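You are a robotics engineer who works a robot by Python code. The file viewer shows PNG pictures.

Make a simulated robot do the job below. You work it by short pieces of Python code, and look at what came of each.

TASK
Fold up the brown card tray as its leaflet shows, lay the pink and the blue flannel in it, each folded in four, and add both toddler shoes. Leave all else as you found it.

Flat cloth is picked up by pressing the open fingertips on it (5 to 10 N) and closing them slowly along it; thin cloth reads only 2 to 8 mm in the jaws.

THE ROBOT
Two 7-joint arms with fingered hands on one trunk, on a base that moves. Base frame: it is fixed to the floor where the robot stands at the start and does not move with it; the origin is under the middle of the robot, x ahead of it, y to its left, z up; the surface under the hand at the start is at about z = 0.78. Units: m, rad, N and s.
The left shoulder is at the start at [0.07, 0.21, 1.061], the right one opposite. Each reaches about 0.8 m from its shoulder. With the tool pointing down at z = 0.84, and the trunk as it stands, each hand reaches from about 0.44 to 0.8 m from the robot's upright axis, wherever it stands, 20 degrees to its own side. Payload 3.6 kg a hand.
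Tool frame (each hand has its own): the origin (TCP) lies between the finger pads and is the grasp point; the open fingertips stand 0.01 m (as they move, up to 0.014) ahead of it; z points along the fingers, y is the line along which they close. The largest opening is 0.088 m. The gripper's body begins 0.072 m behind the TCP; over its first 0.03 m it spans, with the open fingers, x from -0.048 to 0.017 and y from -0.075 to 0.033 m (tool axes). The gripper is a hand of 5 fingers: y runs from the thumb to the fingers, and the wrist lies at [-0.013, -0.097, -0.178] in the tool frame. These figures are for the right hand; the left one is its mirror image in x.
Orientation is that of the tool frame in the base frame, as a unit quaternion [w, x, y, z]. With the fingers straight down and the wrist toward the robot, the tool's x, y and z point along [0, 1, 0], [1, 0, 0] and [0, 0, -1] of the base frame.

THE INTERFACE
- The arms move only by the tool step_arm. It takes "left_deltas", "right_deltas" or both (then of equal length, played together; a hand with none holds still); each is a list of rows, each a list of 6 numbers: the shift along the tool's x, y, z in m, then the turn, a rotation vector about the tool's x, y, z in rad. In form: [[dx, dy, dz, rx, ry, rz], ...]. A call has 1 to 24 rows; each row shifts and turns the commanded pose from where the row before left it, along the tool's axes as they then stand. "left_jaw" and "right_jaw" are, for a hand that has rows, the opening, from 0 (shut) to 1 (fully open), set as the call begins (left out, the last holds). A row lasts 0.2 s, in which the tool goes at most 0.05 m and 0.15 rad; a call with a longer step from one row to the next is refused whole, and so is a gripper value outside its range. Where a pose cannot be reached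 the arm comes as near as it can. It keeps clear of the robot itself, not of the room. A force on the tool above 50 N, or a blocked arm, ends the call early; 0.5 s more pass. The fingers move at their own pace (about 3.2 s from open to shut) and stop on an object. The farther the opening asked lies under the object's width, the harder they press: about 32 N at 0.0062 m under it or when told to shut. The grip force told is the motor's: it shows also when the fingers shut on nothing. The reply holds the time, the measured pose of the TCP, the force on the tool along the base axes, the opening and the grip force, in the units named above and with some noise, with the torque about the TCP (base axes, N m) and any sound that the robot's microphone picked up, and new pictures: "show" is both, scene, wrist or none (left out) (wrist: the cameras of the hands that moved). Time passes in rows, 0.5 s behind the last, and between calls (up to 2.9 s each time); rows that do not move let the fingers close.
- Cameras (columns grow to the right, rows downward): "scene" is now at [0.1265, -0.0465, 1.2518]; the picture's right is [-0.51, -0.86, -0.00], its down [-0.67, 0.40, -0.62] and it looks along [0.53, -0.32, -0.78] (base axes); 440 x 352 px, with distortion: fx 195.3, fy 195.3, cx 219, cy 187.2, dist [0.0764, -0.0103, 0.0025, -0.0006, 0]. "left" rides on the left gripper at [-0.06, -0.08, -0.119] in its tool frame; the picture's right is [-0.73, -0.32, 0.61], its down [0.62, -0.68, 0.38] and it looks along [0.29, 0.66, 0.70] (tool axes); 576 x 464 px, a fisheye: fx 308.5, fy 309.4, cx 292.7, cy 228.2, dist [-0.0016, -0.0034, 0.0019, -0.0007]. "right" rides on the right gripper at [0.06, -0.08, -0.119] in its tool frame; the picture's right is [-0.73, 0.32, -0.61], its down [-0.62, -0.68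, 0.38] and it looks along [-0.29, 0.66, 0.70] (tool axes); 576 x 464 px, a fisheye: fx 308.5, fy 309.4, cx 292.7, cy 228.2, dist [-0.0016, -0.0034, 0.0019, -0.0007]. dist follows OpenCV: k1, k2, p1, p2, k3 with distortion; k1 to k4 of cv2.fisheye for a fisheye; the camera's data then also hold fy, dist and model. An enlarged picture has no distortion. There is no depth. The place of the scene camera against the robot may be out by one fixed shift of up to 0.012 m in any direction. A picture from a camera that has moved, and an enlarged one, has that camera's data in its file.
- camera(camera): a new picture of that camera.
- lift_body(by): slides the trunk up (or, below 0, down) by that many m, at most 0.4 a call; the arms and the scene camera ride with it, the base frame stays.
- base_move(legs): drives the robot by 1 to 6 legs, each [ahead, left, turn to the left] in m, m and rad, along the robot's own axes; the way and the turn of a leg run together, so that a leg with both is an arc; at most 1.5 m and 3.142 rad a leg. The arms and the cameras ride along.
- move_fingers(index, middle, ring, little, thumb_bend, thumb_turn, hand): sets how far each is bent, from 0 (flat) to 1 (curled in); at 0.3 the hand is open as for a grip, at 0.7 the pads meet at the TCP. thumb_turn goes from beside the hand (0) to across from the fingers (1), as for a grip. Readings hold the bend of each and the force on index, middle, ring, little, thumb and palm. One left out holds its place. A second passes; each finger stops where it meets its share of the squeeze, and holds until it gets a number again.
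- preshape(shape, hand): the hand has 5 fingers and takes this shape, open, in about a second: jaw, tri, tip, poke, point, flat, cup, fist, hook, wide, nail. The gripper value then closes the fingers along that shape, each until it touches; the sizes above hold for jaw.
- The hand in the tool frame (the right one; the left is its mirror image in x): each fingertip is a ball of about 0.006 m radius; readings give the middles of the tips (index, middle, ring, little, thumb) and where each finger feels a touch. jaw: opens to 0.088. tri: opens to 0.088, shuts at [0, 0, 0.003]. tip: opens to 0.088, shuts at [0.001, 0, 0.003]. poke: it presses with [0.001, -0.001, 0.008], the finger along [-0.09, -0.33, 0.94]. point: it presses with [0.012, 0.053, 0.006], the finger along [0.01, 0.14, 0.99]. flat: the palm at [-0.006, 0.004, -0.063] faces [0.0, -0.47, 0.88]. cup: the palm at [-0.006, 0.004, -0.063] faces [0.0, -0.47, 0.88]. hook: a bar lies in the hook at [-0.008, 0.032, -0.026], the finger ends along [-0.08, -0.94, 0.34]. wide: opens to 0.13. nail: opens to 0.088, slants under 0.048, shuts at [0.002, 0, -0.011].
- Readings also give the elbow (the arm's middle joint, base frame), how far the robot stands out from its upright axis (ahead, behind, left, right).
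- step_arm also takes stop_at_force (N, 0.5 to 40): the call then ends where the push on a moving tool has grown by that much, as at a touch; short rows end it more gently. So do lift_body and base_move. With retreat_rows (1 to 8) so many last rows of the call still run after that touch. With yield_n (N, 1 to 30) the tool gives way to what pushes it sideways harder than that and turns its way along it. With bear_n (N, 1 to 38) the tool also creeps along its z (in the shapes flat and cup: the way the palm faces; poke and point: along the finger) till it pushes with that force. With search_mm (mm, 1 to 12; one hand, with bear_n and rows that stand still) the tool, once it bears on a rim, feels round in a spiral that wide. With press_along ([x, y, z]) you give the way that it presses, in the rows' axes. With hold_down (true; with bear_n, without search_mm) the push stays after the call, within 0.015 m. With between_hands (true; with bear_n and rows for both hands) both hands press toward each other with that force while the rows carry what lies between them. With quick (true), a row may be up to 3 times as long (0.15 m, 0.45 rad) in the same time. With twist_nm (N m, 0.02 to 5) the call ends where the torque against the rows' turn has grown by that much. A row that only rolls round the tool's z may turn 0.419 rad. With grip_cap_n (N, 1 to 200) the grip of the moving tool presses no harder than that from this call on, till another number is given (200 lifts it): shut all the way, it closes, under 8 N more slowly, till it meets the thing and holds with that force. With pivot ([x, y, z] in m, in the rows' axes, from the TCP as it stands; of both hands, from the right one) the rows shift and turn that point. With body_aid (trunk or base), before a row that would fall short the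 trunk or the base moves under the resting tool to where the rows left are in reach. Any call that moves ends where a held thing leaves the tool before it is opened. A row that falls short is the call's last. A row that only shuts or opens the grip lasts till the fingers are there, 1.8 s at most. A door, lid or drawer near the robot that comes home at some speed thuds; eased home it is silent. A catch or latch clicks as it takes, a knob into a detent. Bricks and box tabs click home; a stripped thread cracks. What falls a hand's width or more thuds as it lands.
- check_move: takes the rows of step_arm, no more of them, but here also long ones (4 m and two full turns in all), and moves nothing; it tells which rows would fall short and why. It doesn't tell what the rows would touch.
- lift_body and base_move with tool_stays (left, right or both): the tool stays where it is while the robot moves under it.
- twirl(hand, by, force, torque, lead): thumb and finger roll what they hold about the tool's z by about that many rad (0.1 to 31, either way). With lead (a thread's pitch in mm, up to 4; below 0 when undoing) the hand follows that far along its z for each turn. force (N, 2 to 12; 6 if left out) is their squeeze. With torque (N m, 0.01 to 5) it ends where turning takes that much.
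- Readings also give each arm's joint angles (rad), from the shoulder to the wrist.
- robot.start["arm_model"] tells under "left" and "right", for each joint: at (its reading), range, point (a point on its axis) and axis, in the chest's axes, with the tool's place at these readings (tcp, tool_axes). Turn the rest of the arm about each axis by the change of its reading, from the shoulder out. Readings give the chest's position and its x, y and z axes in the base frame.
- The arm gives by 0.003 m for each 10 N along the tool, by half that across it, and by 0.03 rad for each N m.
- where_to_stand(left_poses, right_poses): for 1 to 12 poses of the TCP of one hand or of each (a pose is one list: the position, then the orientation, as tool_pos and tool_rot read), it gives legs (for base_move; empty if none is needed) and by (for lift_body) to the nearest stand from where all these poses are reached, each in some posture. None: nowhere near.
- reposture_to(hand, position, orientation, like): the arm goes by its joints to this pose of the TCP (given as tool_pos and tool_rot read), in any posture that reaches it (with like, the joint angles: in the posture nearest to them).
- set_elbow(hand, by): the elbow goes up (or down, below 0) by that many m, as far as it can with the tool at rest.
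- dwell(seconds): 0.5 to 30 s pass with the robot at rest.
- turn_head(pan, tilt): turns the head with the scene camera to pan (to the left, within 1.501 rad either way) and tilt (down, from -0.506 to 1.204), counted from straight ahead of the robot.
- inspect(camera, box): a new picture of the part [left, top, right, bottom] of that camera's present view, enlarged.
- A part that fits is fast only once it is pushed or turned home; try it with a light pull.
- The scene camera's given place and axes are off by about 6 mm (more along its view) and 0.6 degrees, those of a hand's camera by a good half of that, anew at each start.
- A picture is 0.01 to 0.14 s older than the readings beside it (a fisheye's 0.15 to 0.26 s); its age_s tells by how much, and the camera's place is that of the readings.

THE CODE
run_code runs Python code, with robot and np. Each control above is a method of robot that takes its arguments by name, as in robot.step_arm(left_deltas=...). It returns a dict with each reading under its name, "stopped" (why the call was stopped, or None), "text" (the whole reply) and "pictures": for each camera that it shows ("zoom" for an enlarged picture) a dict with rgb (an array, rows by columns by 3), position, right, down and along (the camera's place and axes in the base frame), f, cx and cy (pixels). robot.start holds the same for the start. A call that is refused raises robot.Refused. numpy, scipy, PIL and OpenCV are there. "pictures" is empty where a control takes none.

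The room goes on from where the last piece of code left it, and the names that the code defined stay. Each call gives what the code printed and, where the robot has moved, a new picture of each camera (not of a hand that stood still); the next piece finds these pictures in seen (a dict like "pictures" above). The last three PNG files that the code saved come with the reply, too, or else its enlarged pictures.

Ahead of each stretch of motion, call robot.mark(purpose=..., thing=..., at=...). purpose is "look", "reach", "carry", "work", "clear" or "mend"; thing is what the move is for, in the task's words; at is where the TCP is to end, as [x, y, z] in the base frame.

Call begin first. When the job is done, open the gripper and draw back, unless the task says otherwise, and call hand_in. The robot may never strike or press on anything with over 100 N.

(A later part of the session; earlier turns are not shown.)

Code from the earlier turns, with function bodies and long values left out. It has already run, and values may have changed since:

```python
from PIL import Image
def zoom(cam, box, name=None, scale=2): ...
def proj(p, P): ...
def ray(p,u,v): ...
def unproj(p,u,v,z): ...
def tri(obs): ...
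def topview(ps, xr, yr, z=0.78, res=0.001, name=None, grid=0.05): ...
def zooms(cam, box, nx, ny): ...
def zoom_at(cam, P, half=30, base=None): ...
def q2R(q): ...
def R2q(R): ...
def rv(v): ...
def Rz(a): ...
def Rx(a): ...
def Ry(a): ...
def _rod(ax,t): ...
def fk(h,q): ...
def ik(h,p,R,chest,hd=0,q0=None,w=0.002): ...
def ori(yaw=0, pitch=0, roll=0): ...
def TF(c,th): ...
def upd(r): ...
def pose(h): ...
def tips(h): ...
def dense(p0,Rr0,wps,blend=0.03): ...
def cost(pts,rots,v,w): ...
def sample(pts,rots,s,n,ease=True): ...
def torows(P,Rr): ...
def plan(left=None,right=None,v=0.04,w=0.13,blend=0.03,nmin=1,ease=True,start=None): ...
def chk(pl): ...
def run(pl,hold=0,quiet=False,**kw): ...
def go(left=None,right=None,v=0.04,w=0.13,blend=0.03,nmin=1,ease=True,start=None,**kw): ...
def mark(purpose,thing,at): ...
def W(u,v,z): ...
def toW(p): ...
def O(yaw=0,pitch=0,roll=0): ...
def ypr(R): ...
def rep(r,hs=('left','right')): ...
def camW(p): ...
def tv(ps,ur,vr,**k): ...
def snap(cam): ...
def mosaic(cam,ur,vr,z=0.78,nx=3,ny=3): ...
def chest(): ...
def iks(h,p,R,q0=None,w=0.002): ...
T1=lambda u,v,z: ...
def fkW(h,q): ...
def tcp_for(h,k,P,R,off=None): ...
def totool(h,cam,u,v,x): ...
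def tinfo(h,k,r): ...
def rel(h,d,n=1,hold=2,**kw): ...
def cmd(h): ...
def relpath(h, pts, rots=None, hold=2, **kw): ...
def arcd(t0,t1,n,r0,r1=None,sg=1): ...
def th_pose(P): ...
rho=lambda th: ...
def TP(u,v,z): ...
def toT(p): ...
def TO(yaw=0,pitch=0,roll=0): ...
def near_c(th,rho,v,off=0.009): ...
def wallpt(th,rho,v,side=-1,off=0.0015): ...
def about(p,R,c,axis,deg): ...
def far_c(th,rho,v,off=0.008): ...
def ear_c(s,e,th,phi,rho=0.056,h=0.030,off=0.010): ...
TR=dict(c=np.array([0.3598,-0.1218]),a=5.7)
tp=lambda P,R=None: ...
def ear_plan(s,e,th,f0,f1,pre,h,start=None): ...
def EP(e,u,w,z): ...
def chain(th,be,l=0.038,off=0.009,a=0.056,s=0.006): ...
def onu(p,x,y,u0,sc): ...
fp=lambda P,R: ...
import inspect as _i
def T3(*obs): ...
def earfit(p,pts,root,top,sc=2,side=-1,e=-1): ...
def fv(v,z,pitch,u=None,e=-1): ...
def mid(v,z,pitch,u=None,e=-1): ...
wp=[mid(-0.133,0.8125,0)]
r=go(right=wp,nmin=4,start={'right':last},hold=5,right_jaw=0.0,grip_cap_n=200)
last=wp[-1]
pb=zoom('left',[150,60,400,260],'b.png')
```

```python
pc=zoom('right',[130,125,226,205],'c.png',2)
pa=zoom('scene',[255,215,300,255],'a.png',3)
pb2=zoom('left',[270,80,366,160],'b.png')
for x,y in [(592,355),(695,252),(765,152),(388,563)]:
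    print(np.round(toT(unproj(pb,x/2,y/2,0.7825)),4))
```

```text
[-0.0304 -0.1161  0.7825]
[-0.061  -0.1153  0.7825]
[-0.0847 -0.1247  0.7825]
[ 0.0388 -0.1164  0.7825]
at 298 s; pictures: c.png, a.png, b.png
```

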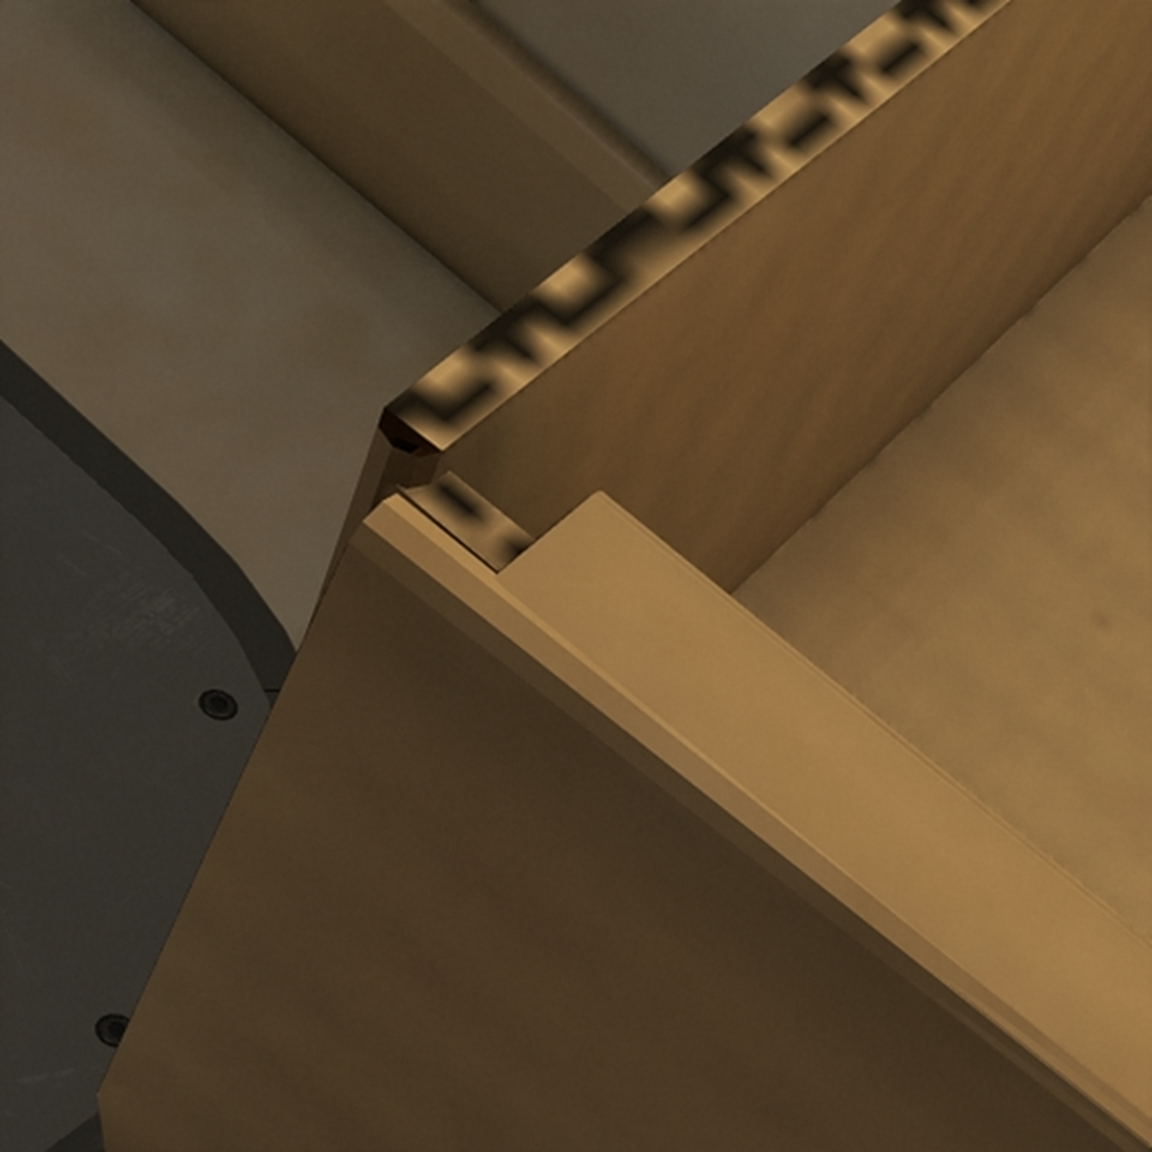

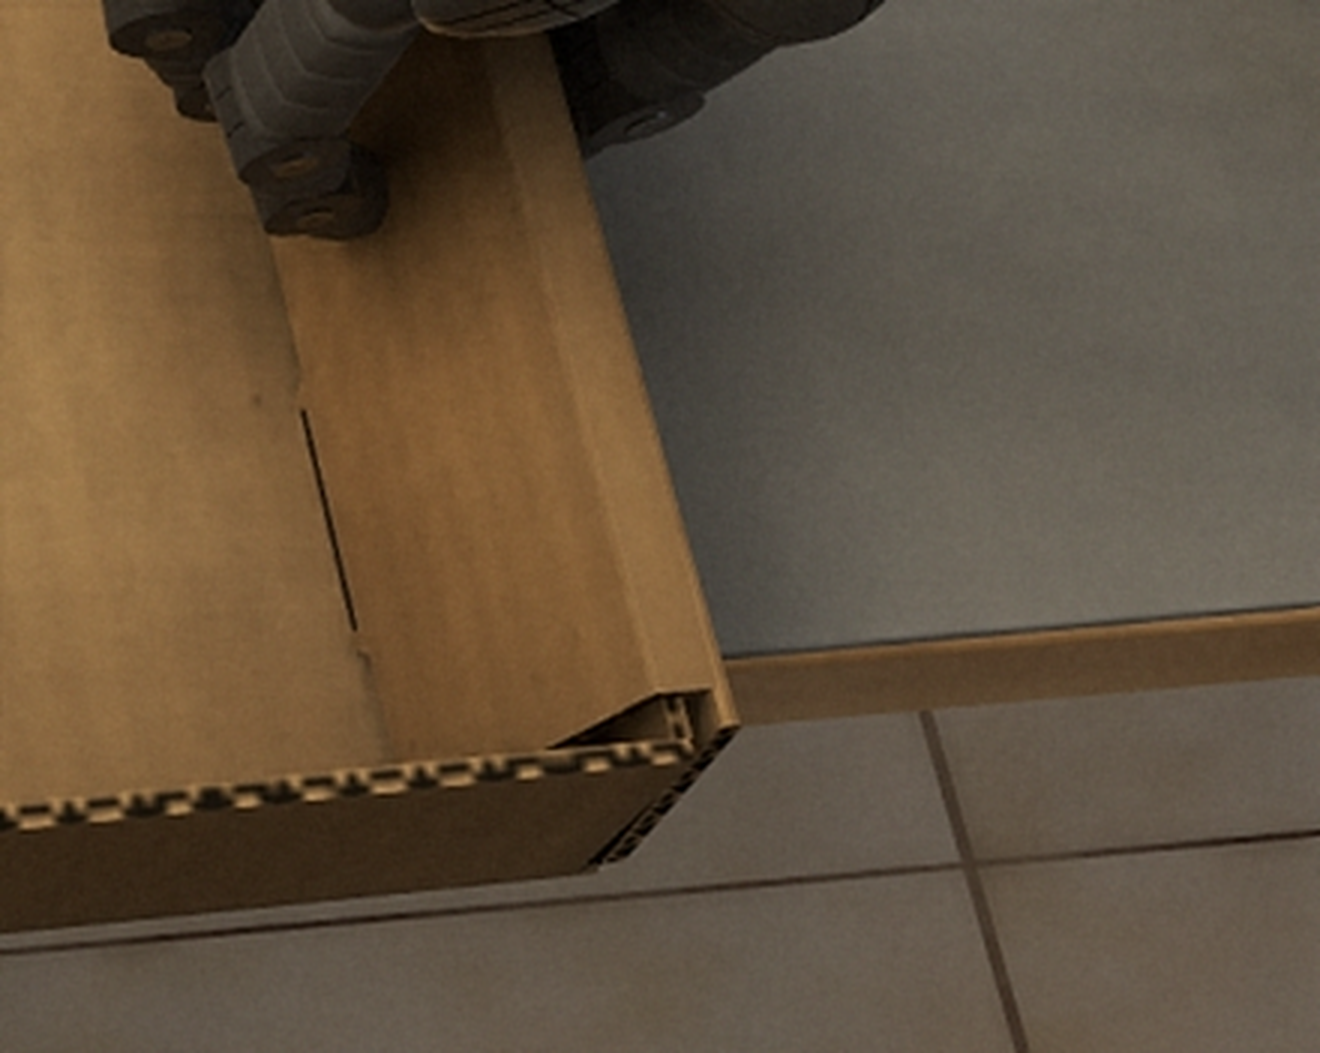

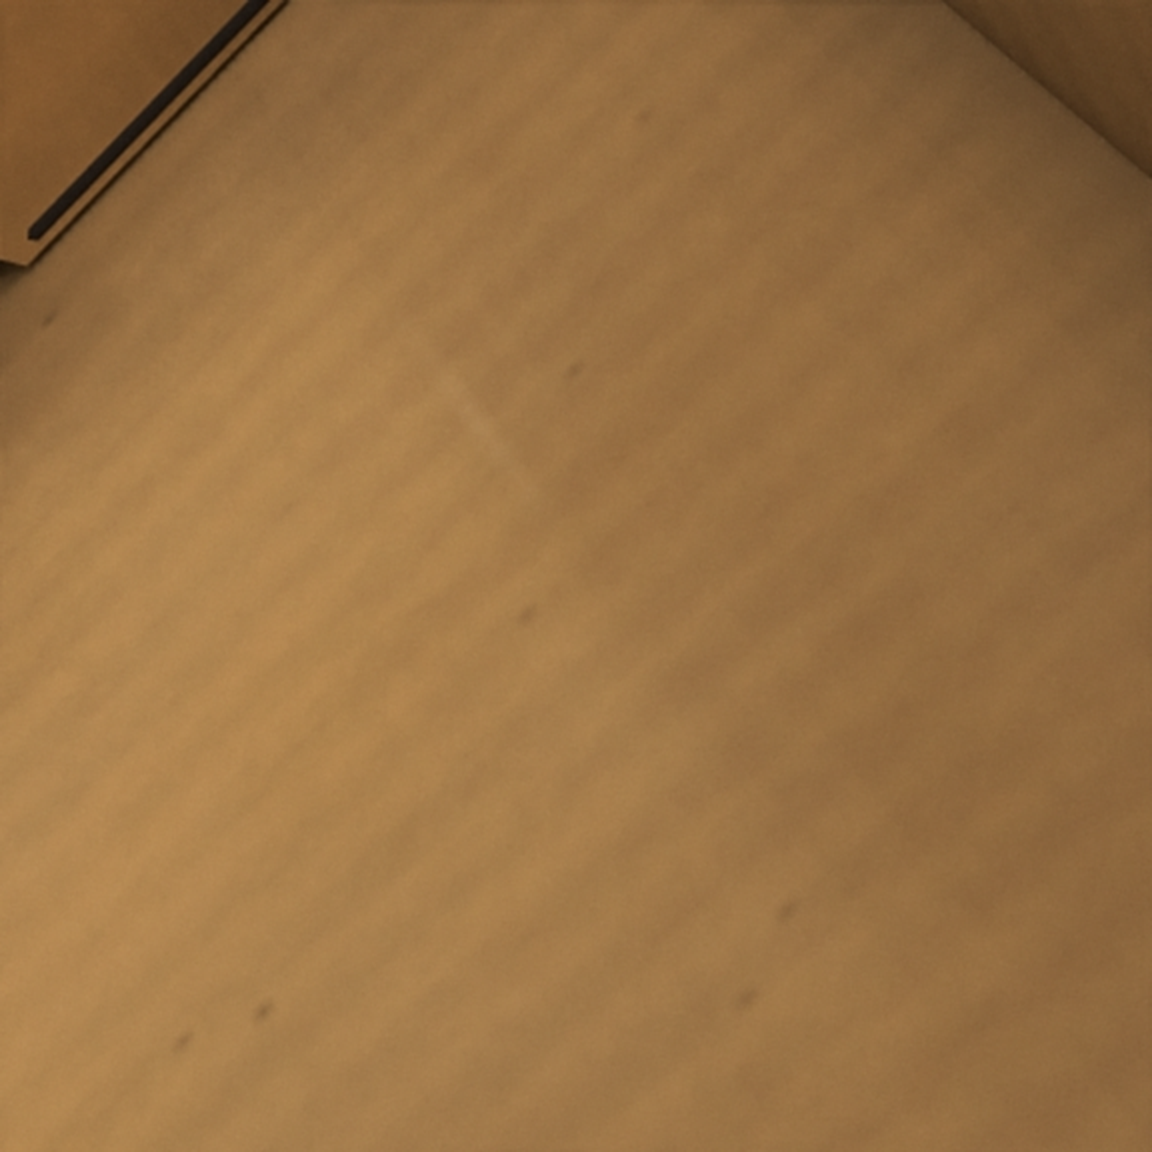

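```python
p,R=pose('right')
for k,t in enumerate(r['right_touch']):
    print(k, None if t is None else np.round(toT(p+R@np.array(t)),4), np.round(toT(p+R@np.array(r['right_fingertips'][k])),4))
print(r['text'])
pb2=zoom('left',[230,30,326,110],'b.png')
```

```text
0 [-0.0136 -0.1191  0.808 ] [-0.0131 -0.1172  0.8086]
1 [ 0.002  -0.1185  0.8058] [ 0.0009 -0.1155  0.809 ]
2 [ 0.0159 -0.1205  0.8096] [ 0.0152 -0.116   0.812 ]
3 [ 0.0284 -0.1235  0.8208] [ 0.0288 -0.1191  0.8218]
4 [-0.0082 -0.1385  0.8103] [-0.0083 -0.141   0.8096]
time: 294.0
left_tool_pos: [0.3346, -0.1368, 0.7892]
left_tool_rot: [0.008, 0.999, -0.045, 0.001]
left_ft_force: [0.6, 0.2, 21.5]
left_mean force: [0.57, 0.32, 21.6]
left_still pressing with: 20
left_ft_torque: [0.03, 0.03, -0.11]
left_width: 0.0725
left_grip_force: 0.0
left_shape: tip
left_bend: [0.34, 0.93, 0.95, 0.96, 0.38, 0.97]
left_finger forces: [11.2, 0.1, 0.0, 0.1, 10.6, 0.0]
left_fingertips: [[-0.0005, 0.046, 0.0026], [0.0081, -0.0031, -0.0387], [0.021, -0.0059, -0.047], [0.0311, -0.0073, -0.0507], [-0.0004, -0.0508, -0.0001]]
left_touch: [[-0.0029, 0.0496, 0.0068], -, -, -, [-0.0026, -0.0564, 0.005]]
left_joint angles: [1.367, 0.634, -2.149, 1.848, 1.189, -0.309, -0.051]
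left_elbow: [0.344, 0.196, 1.141]
right_tool_pos: [0.2922, -0.3351, 0.8118]
right_tool_rot: [-0.003, 0.073, 0.997, -0.001]
right_ft_force: [2.4, 2.3, 0.1]
right_mean force: [2.08, 2.32, 0.07]
right_ft_torque: [0.13, 0.0, 0.07]
right_width: 0.0146
right_grip_force: 31.8
right_shape: jaw
right_bend: [0.62, 0.61, 0.63, 0.66, 0.65, 1.0]
right_finger forces: [15.9, 7.1, 3.3, 0.5, 25.2, 0.0]
right_fingertips: [[0.0056, 0.0141, 0.0032], [-0.0084, 0.0158, 0.0027], [-0.0226, 0.0152, -0.0004], [-0.0362, 0.0121, -0.0102], [0.0009, -0.0097, 0.0022]]
right_touch: [[0.0061, 0.0122, 0.0038], [-0.0095, 0.0128, 0.0059], [-0.0233, 0.0108, 0.002], [-0.0358, 0.0077, -0.0092], [0.0008, -0.0072, 0.0015]]
right_joint angles: [0.623, 0.906, -1.051, 1.801, 1.548, -1.059, -1.07]
right_elbow: [0.033, -0.559, 1.048]
right joints allow a turn about the tool's z of: [1.745, -2.793]
trunk travel left (down, up): [-0.745, 0.195]
robot x, y, heading: [-0.0585, -0.0819, -0.246]
stands out: [0.48, 0.27, 0.45, 0.51]
chest position: [-0.0579, -0.0868, 1.2091]
chest axes: [[0.9702, -0.2424, -0.0013], [0.2424, 0.9702, 0.0002], [0.0012, -0.0005, 1.0]]
head pan, tilt: [-0.002, 0.979]
at 300 s; pictures: b.png
```

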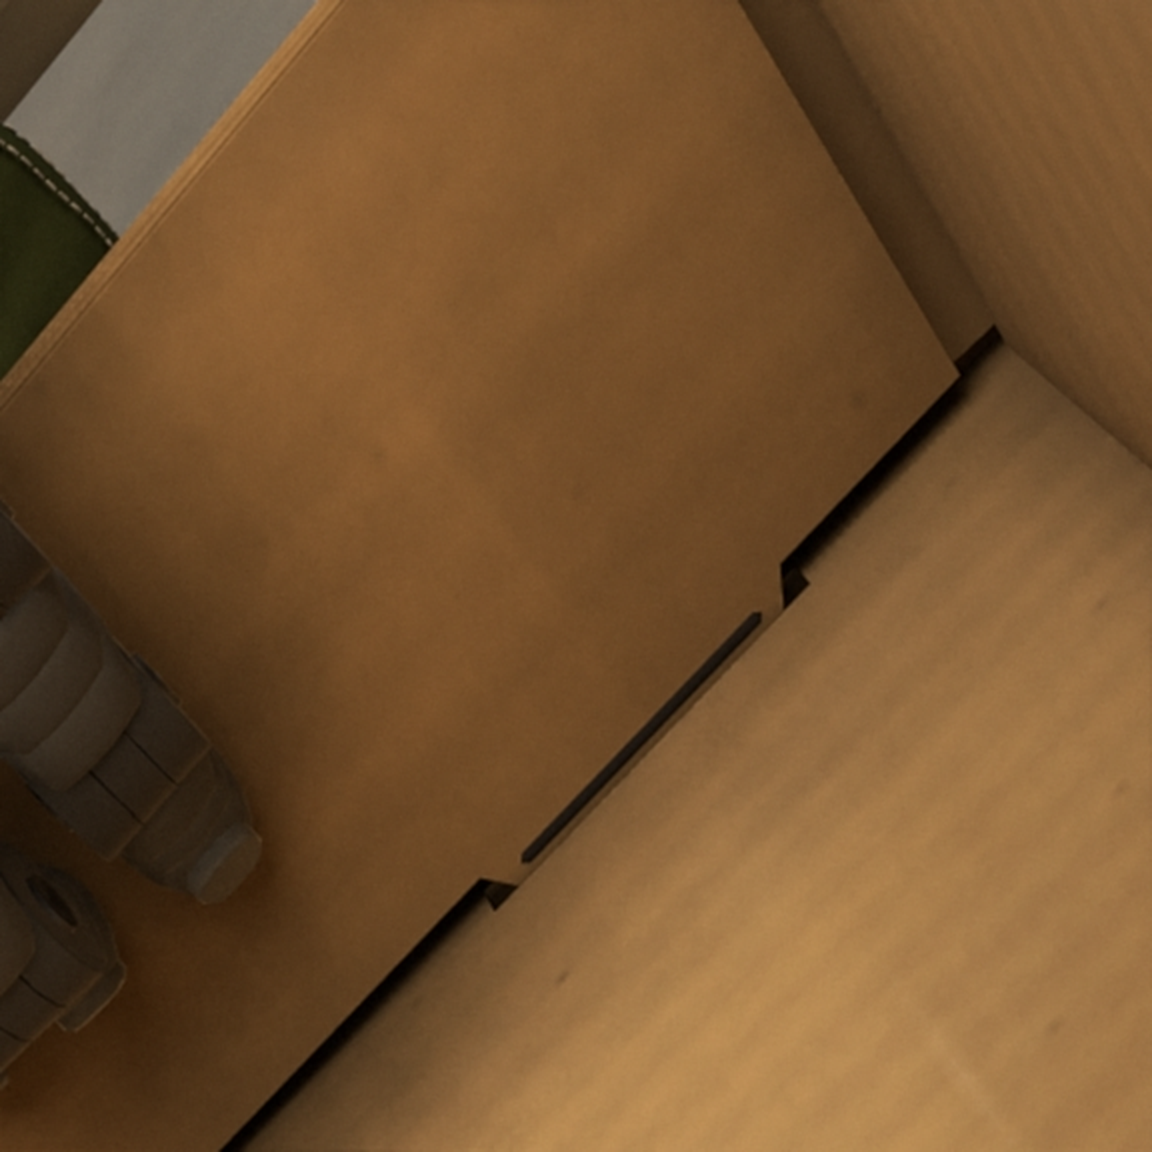

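```python
r=upd(robot.dwell(seconds=0.5)); rep(r,('right',))
p,R=pose('right')
mark('work','brown card tray',p-np.array([0,0,0.004]))
r=run({'right':[[0.]*6]*8},bear_n=20)
print(np.round([toT(t) for t in tips('right')],4)); print(np.round(toW(r['right_mean force']),2) if 'right_mean force' in r else None)
pb=zoom('left',[150,60,400,260],'b.png')
pb2=zoom('left',[230,30,326,110],'c.png')
```

```text
t 302.5 stopped: None
  right W [ 0.3651 -0.2555  0.8111] ypr [96.1, 0.4, 0.4] F [ 1.  -2.6  0. ] w 0.0086 g 32.2 ff [12.6, 4.7, 3.4, 2.6, 25.8, 0.1]
t 304.4 stopped: None
  right W [ 0.3656 -0.2549  0.8091] ypr [95.9, 0.2, -0.1] F [-1.7 -6.1 20.8] w 0.0085 g 31.7 ff [15.9, 6.7, 3.4, 1.3, 33.1, 0.1]
  >> right joints allow a turn about the tool's z of: [1.745, -2.793]
[[-0.0131 -0.1249  0.8079]
 [ 0.0012 -0.1245  0.8082]
 [ 0.0154 -0.1245  0.8106]
 [ 0.0274 -0.1226  0.8199]
 [-0.008  -0.1399  0.8082]]
[-0.8  -5.03 16.33]
at 305 s; pictures: scene, right, b.png, c.png
```

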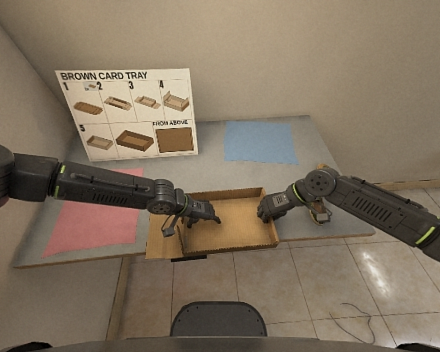

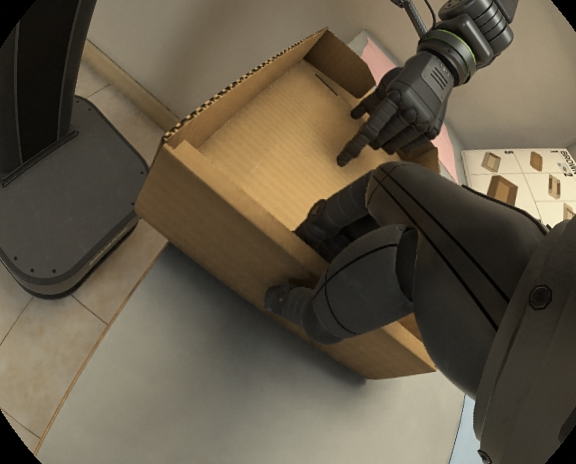

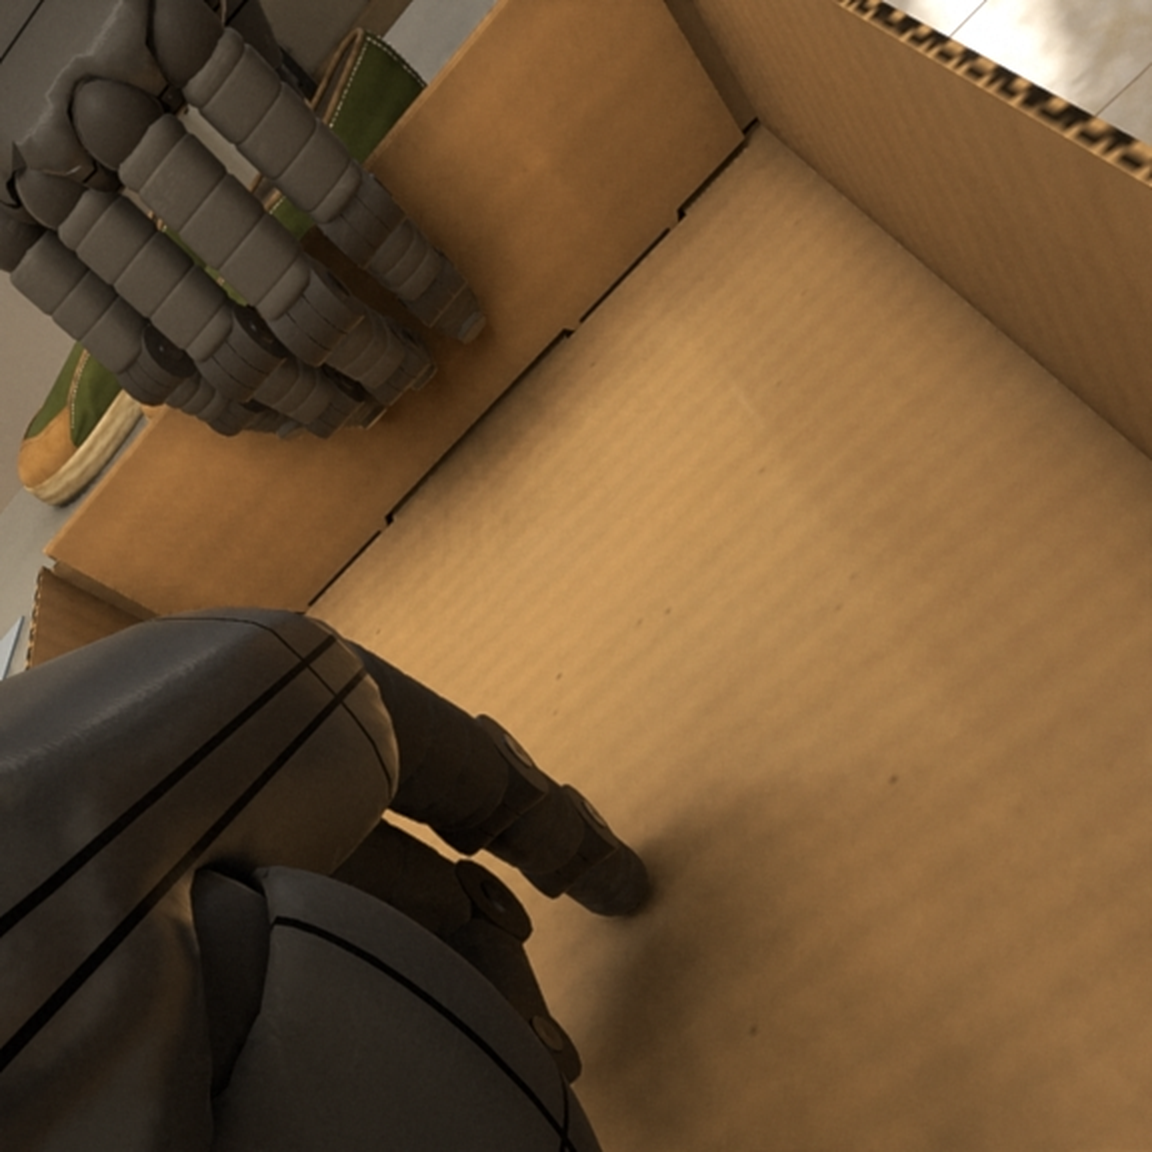

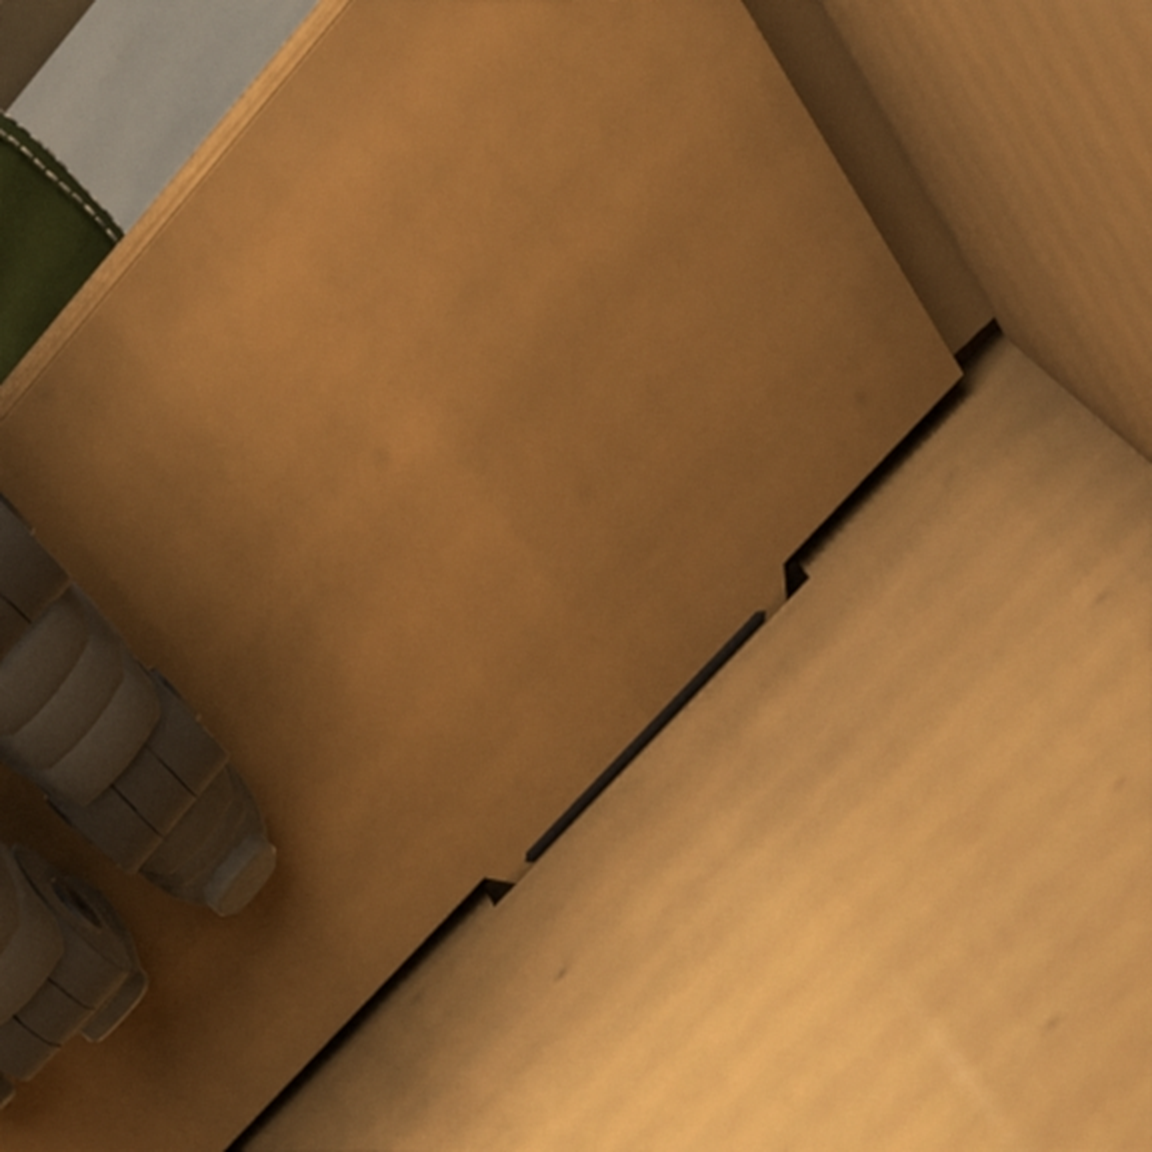

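```python
p,R=pose('right')
mark('work','brown card tray',p-np.array([0,0,0.002]))
dR=R.T@TO(90,9); rvv=rv(dR) if False else None
from scipy.spatial.transform import Rotation as Rot
w_=Rot.from_matrix(dR).as_rotvec(); print(w_)
row=[0,0,0]+[float(x) for x in w_/6]
r=run({'right':[row]*6},hold=6,bear_n=32)
print(np.round([toT(t) for t in tips('right')],4)); print(np.round(toW(r['right_mean force']),2) if 'right_mean force' in r else None)
def zs(cam,box,name=None,scale=2):
    q=robot.inspect(camera=cam,box=box)
    if 'sound' in q['text'] or 'click' in q['text'] or 'heard' in q['text']: print('ZOOM TEXT:',q['text'])
    p=q['pictures']['zoom']
    if name:
        im=Image.fromarray(p['rgb'].astype(np.uint8)); im.resize((im.width*scale, im.height*scale), Image.LANCZOS).save(name)
    return p
pb=zs('left',[150,60,400,260],'b.png')
pb2=zs('left',[230,30,326,110],'c.png')
```

```text
[0.1532 0.0026 0.004 ]
t 307.9 stopped: None
  right W [ 0.3656 -0.2534  0.8065] ypr [95.4, 8.6, -0.3] F [-1.3 -5.2 32.2] w 0.0092 g 32.1 ff [19.2, 7.7, 2.3, 0.0, 34.2, 0.0]
  >> right joints allow a turn about the tool's z of: [1.571, -2.793] | heard: click, click
[[-0.0135 -0.1242  0.804 ]
 [ 0.0018 -0.1233  0.8053]
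 [ 0.0155 -0.1232  0.8073]
 [ 0.0286 -0.1212  0.8169]
 [-0.0084 -0.1398  0.807 ]]
[-0.92 -5.27 31.94]
at 309 s; pictures: scene, right, b.png, c.png
```

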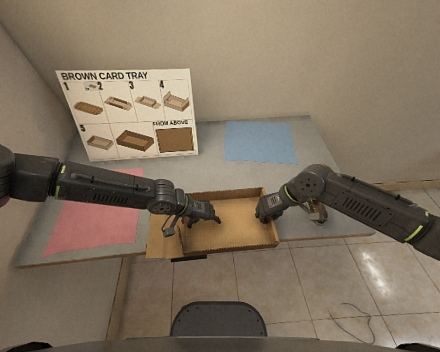

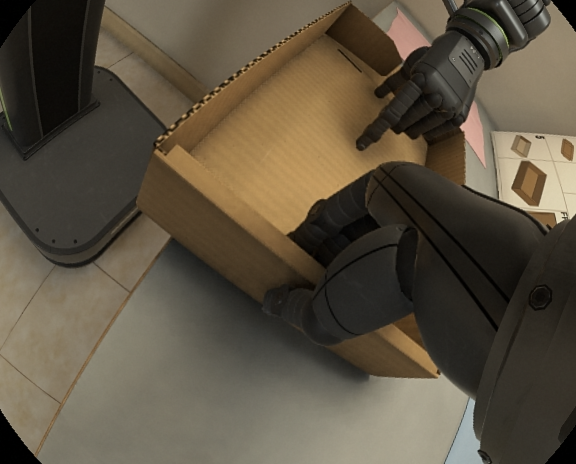

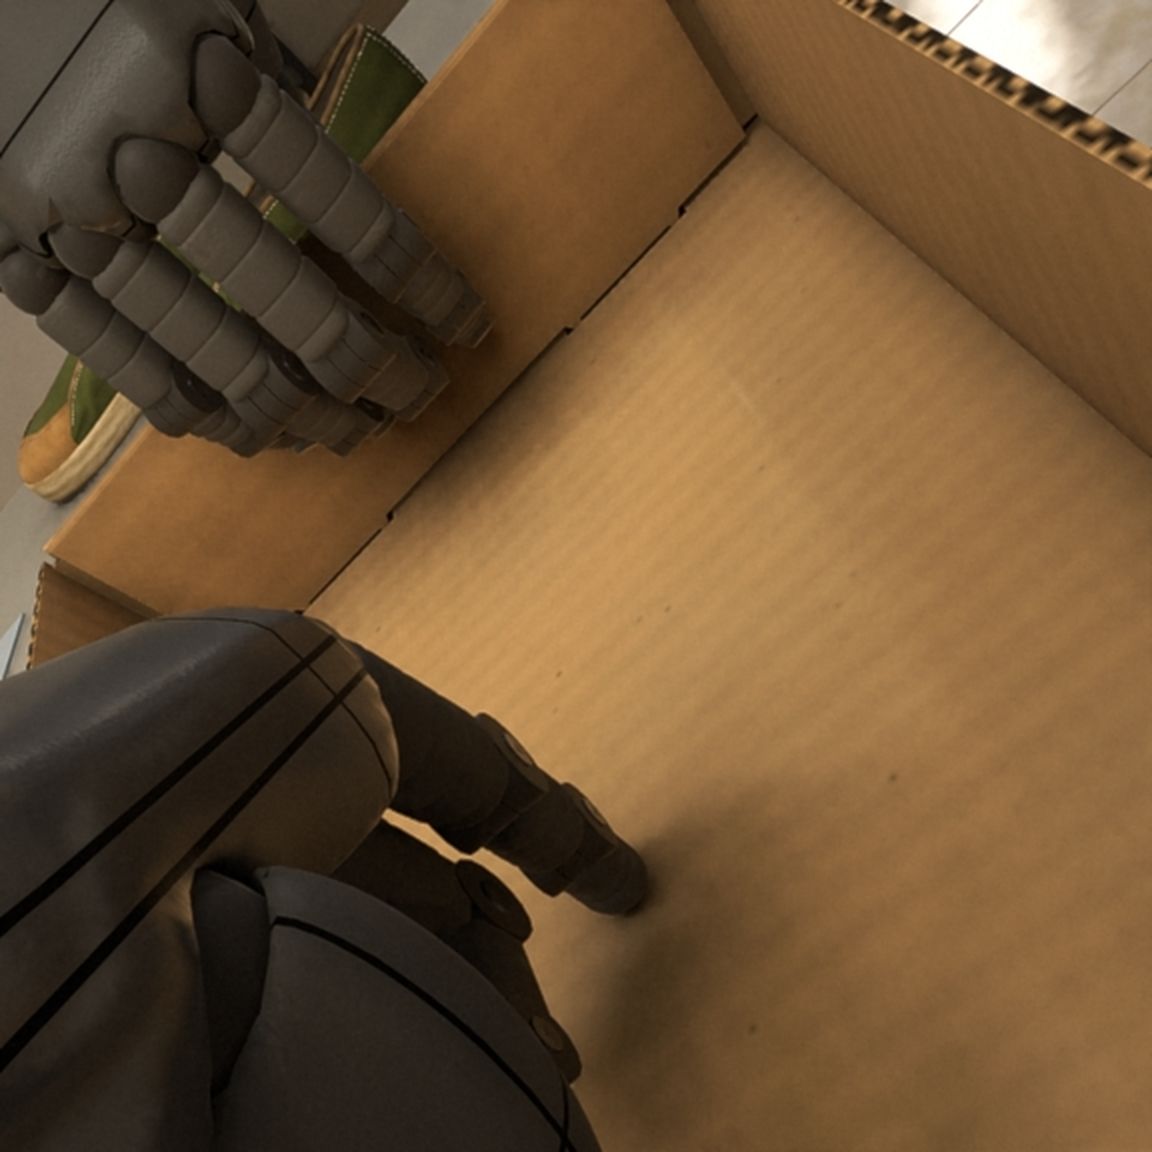

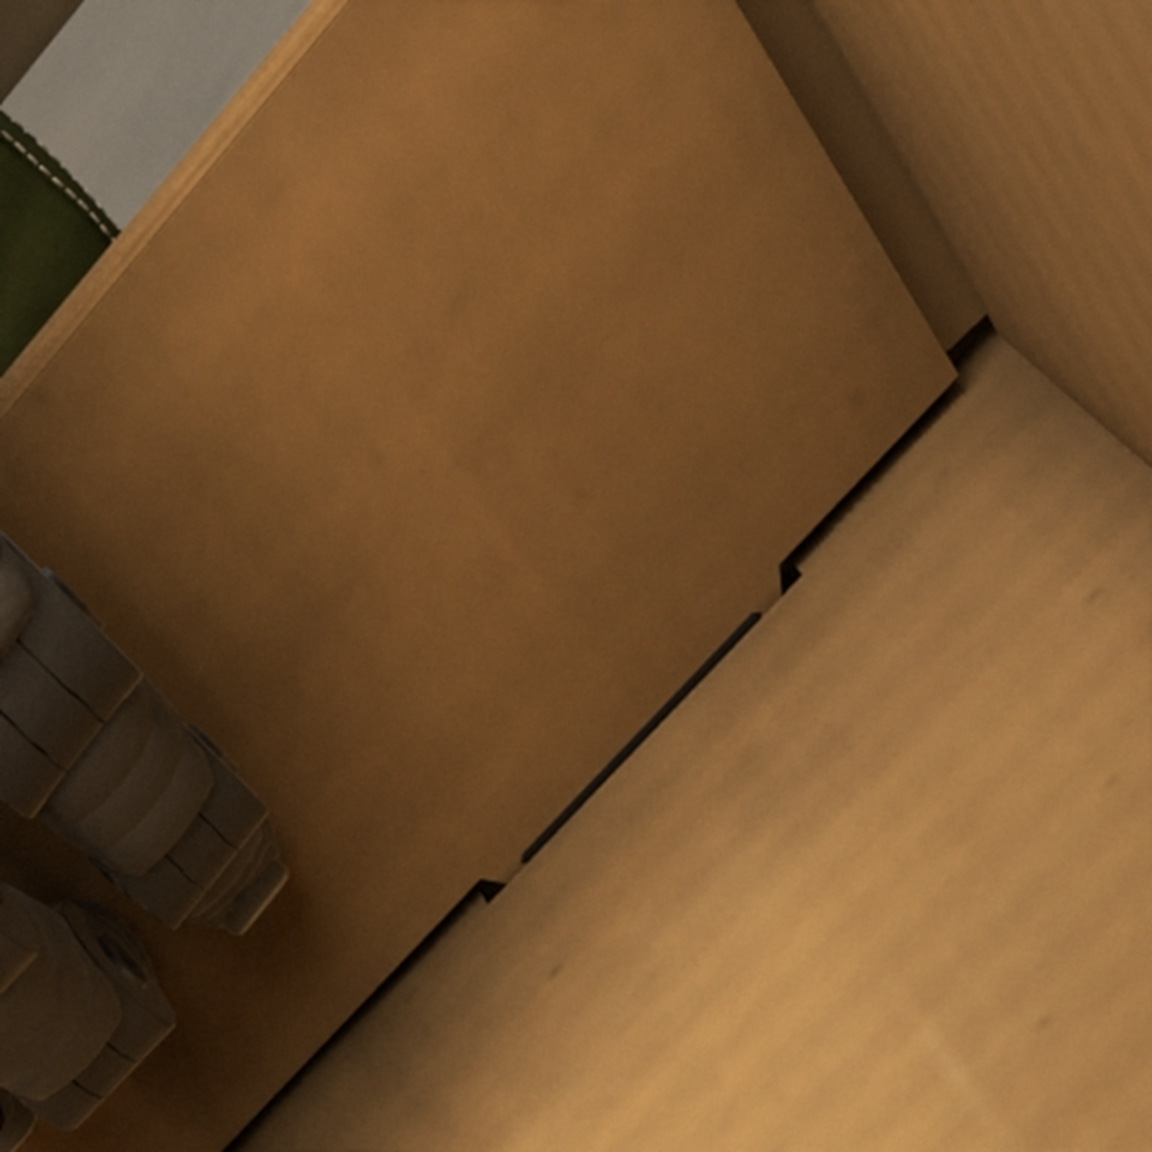

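```python
import linecache
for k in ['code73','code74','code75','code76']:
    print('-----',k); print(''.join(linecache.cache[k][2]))
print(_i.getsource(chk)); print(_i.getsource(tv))
S=zs('scene',[120,160,300,290],'a.png',3)
Rz_=zs('right',[290,0,520,200],'b.png',2)
```

```text
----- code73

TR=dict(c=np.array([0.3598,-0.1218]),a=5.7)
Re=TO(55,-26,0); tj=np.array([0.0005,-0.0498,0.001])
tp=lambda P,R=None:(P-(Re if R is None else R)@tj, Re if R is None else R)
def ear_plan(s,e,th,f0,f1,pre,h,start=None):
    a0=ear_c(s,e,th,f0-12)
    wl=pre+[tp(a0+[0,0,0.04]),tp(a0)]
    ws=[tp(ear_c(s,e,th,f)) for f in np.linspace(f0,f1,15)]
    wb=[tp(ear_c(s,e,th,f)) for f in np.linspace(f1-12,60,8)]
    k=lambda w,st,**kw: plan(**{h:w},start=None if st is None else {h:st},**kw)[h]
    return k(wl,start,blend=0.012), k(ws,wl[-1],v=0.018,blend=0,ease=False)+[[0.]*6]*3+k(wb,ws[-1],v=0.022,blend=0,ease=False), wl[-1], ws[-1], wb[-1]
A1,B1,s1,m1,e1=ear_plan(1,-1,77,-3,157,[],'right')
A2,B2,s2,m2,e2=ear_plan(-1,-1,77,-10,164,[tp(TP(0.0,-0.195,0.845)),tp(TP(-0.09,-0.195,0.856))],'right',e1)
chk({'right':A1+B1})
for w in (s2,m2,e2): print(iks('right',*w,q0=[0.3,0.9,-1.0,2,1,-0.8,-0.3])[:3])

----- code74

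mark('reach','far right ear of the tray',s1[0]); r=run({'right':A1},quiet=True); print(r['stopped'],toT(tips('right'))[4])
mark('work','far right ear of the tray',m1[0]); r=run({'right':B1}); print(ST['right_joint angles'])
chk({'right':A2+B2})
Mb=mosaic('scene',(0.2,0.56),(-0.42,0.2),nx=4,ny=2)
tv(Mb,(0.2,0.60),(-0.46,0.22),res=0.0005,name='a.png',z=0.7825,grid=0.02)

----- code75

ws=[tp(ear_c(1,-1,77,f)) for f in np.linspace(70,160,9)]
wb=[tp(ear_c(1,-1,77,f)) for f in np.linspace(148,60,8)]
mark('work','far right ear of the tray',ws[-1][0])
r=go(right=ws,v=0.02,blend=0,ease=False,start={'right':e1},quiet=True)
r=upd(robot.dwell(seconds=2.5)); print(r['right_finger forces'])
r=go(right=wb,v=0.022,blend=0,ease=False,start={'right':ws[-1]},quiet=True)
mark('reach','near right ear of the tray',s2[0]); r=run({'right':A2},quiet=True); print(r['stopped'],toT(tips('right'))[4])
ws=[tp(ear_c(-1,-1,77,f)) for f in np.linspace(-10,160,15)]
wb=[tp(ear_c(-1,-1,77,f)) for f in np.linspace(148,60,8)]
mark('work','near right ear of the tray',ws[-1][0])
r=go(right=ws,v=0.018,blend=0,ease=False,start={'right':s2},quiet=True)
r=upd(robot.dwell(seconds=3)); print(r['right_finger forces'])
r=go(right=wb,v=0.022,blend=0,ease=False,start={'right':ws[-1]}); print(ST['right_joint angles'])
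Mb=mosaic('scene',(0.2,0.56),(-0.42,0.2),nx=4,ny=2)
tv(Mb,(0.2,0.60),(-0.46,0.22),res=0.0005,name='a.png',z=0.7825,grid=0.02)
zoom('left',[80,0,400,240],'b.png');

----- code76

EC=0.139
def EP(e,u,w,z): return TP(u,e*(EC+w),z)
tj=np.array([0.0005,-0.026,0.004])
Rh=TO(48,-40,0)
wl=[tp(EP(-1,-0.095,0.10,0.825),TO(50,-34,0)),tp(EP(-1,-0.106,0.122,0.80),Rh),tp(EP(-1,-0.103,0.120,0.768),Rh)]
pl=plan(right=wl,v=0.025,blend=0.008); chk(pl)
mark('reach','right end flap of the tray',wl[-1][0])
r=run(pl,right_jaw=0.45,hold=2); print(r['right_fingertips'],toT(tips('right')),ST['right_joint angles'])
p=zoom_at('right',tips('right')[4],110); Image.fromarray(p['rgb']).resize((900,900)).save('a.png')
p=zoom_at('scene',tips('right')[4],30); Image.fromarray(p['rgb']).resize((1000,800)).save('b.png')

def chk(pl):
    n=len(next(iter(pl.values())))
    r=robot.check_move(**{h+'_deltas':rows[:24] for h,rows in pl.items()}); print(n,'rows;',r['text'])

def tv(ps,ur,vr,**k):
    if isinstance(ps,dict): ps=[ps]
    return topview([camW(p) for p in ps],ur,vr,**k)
at 311 s; pictures: a.png, b.png
```

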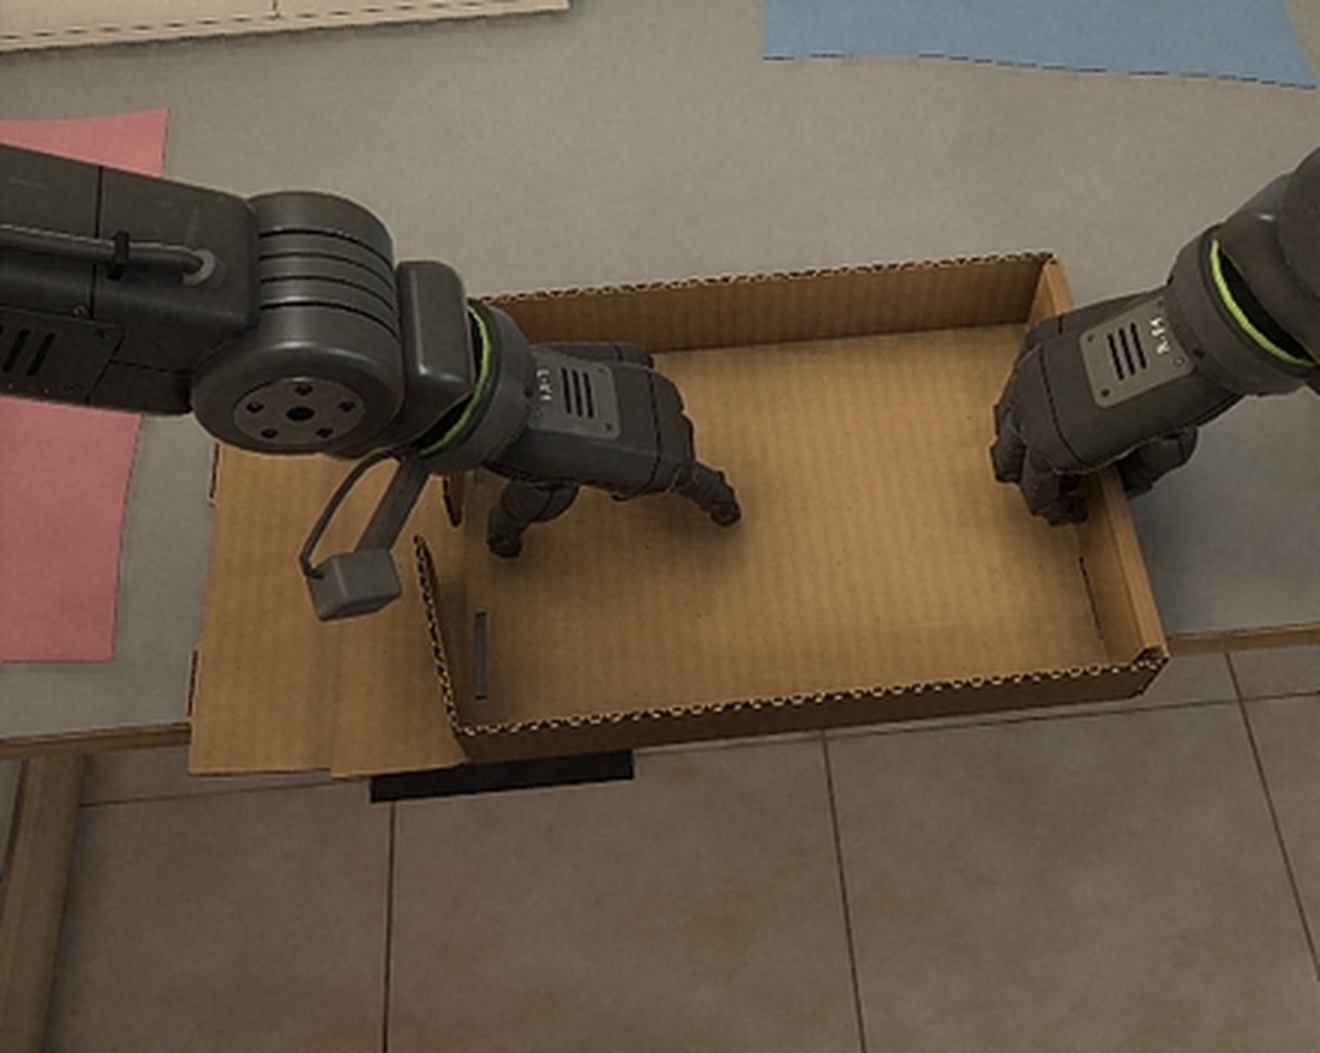

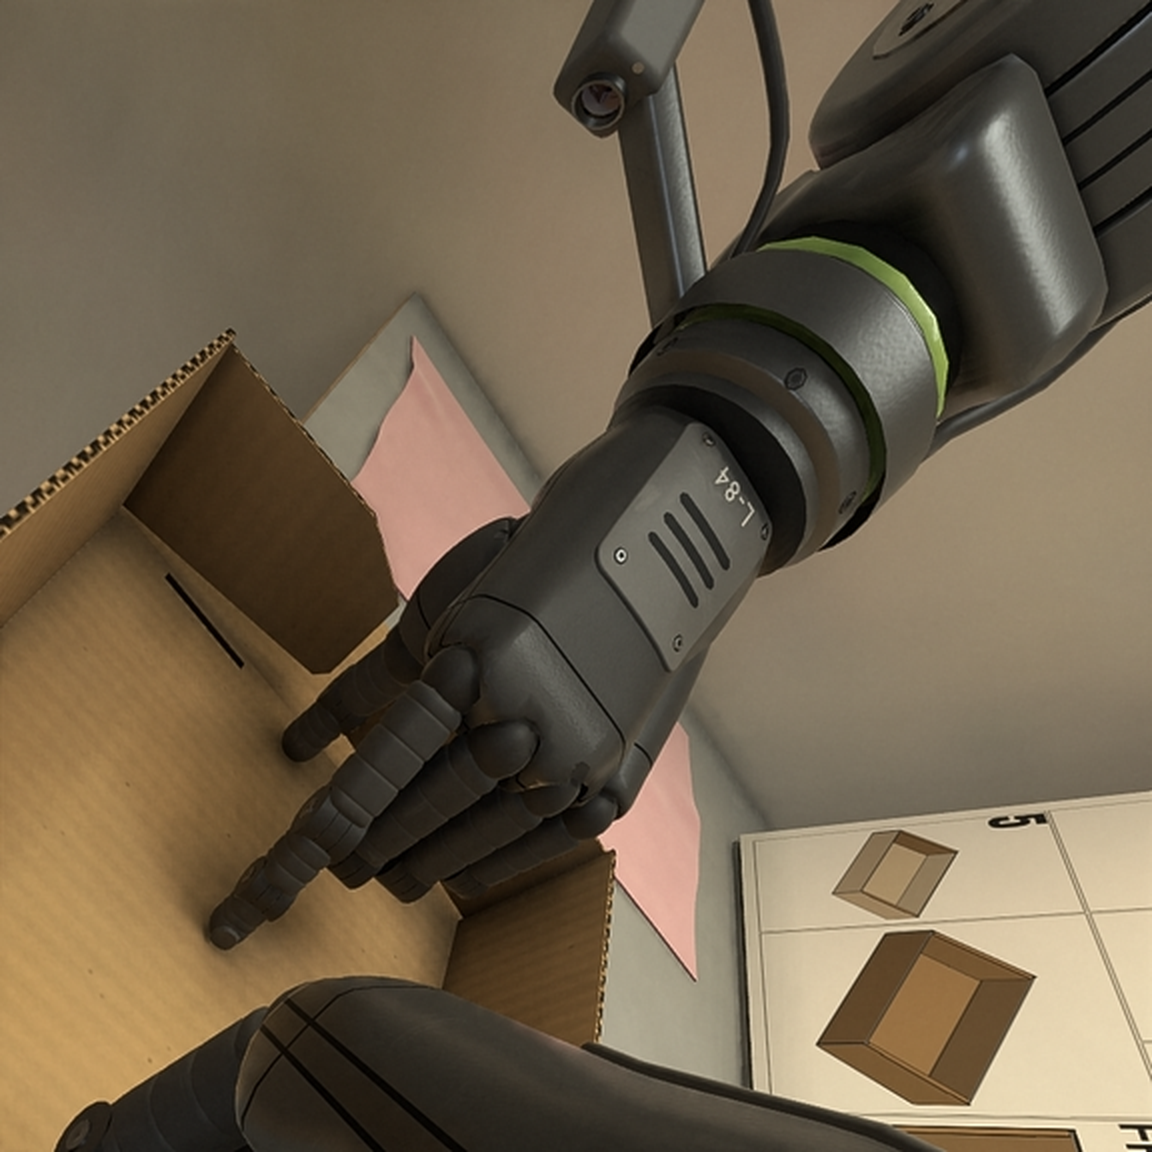

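```python
for nm,x,y in [('inner corner',189,772),('outer corner',331,777),('base corner',468,762),('slot near',481,698),('slot far',481,613),('right bottom near',1143,697),('right slot a',1101,641),('right slot b',1081,556)]:
    print(nm,np.round(toT(unproj(S,x/3,y/3,0.7825)),4))
print('slot R cam',np.round(toT(unproj(Rz_,168/2,574/2,0.7825)),4),np.round(toT(unproj(Rz_,242/2,667/2,0.7825)),4),'corner',np.round(toT(unproj(Rz_,122/2,506/2,0.7825)),4),'far corner',np.round(toT(unproj(Rz_,461/2,917/2,0.7825)),4))
print('near wall top left',T3((S,458/3,730/3),(Rz_,231/2,332/2)))
print('table edge',np.round(toT(unproj(S,100/3,729/3,0.7797)),4),np.round(toT(unproj(S,1250/3,626/3,0.7797)),4))
```

```text
inner corner [-0.087   0.2521  0.7825]
outer corner [-0.0947  0.1943  0.7825]
base corner [-0.0941  0.1388  0.7825]
slot near [-0.0683  0.1333  0.7825]
slot far [-0.0313  0.1332  0.7825]
right bottom near [-0.0951 -0.1433  0.7825]
right slot a [-0.0698 -0.1316  0.7825]
right slot b [-0.031  -0.1321  0.7825]
slot R cam [-0.0656  0.1391  0.7825] [-0.0281  0.1376  0.7825] corner [-0.0898  0.1443  0.7825] far corner [0.096  0.145  0.7825]
near wall top left (array([-0.0953,  0.1351,  0.8361]), array([1.4, 1.4]))
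table edge [-0.0649  0.2918  0.7797] [-0.0687 -0.1984  0.7797]
at 311 s; pictures: none, as the robot has not moved
```

```python
TR['c']=np.array(toW(TP(0,0.0035,0))[:2]); EC=0.1385; print(TR)
tj=np.array([-0.0003,-0.0258,0.002]); Rh=TO(-48,-40,0)
pL,RL=cmd('left'); pR,RR=cmd('right'); print(toT(pL),toT(pose('left')[0]),toT(pR),toT(pose('right')[0]))
wl0=[(TP(0.0,0.072,0.865),TO(-84,-3)),(TP(-0.02,0.12,0.89),TO(-75,-12))]
wl1=[tp(EP(1,-0.085,0.085,0.85),TO(-54,-32,0)),tp(EP(1,-0.106,0.122,0.80),Rh),tp(EP(1,-0.103,0.120,0.768),Rh)]
pl=plan(left=wl0+wl1,v=0.04,blend=0.012,start={'left':(pL,RL)}); chk(pl)
```

```text
{'c': array([ 0.3595, -0.1183]), 'a': 5.7}
[0.0047 0.0686 0.7803] [0.0041 0.0676 0.7893] [-0.0081 -0.1373  0.7926] [-0.0073 -0.135   0.8065]
11 rows; every row is in reach
left fingertips at the last pose, as now bent (base frame): [[0.286, 0.022, 0.814], [0.258, 0.08, 0.816], [0.264, 0.093, 0.82], [0.271, 0.102, 0.822], [0.245, 0.085, 0.756]]
at 314 s; pictures: scene
```

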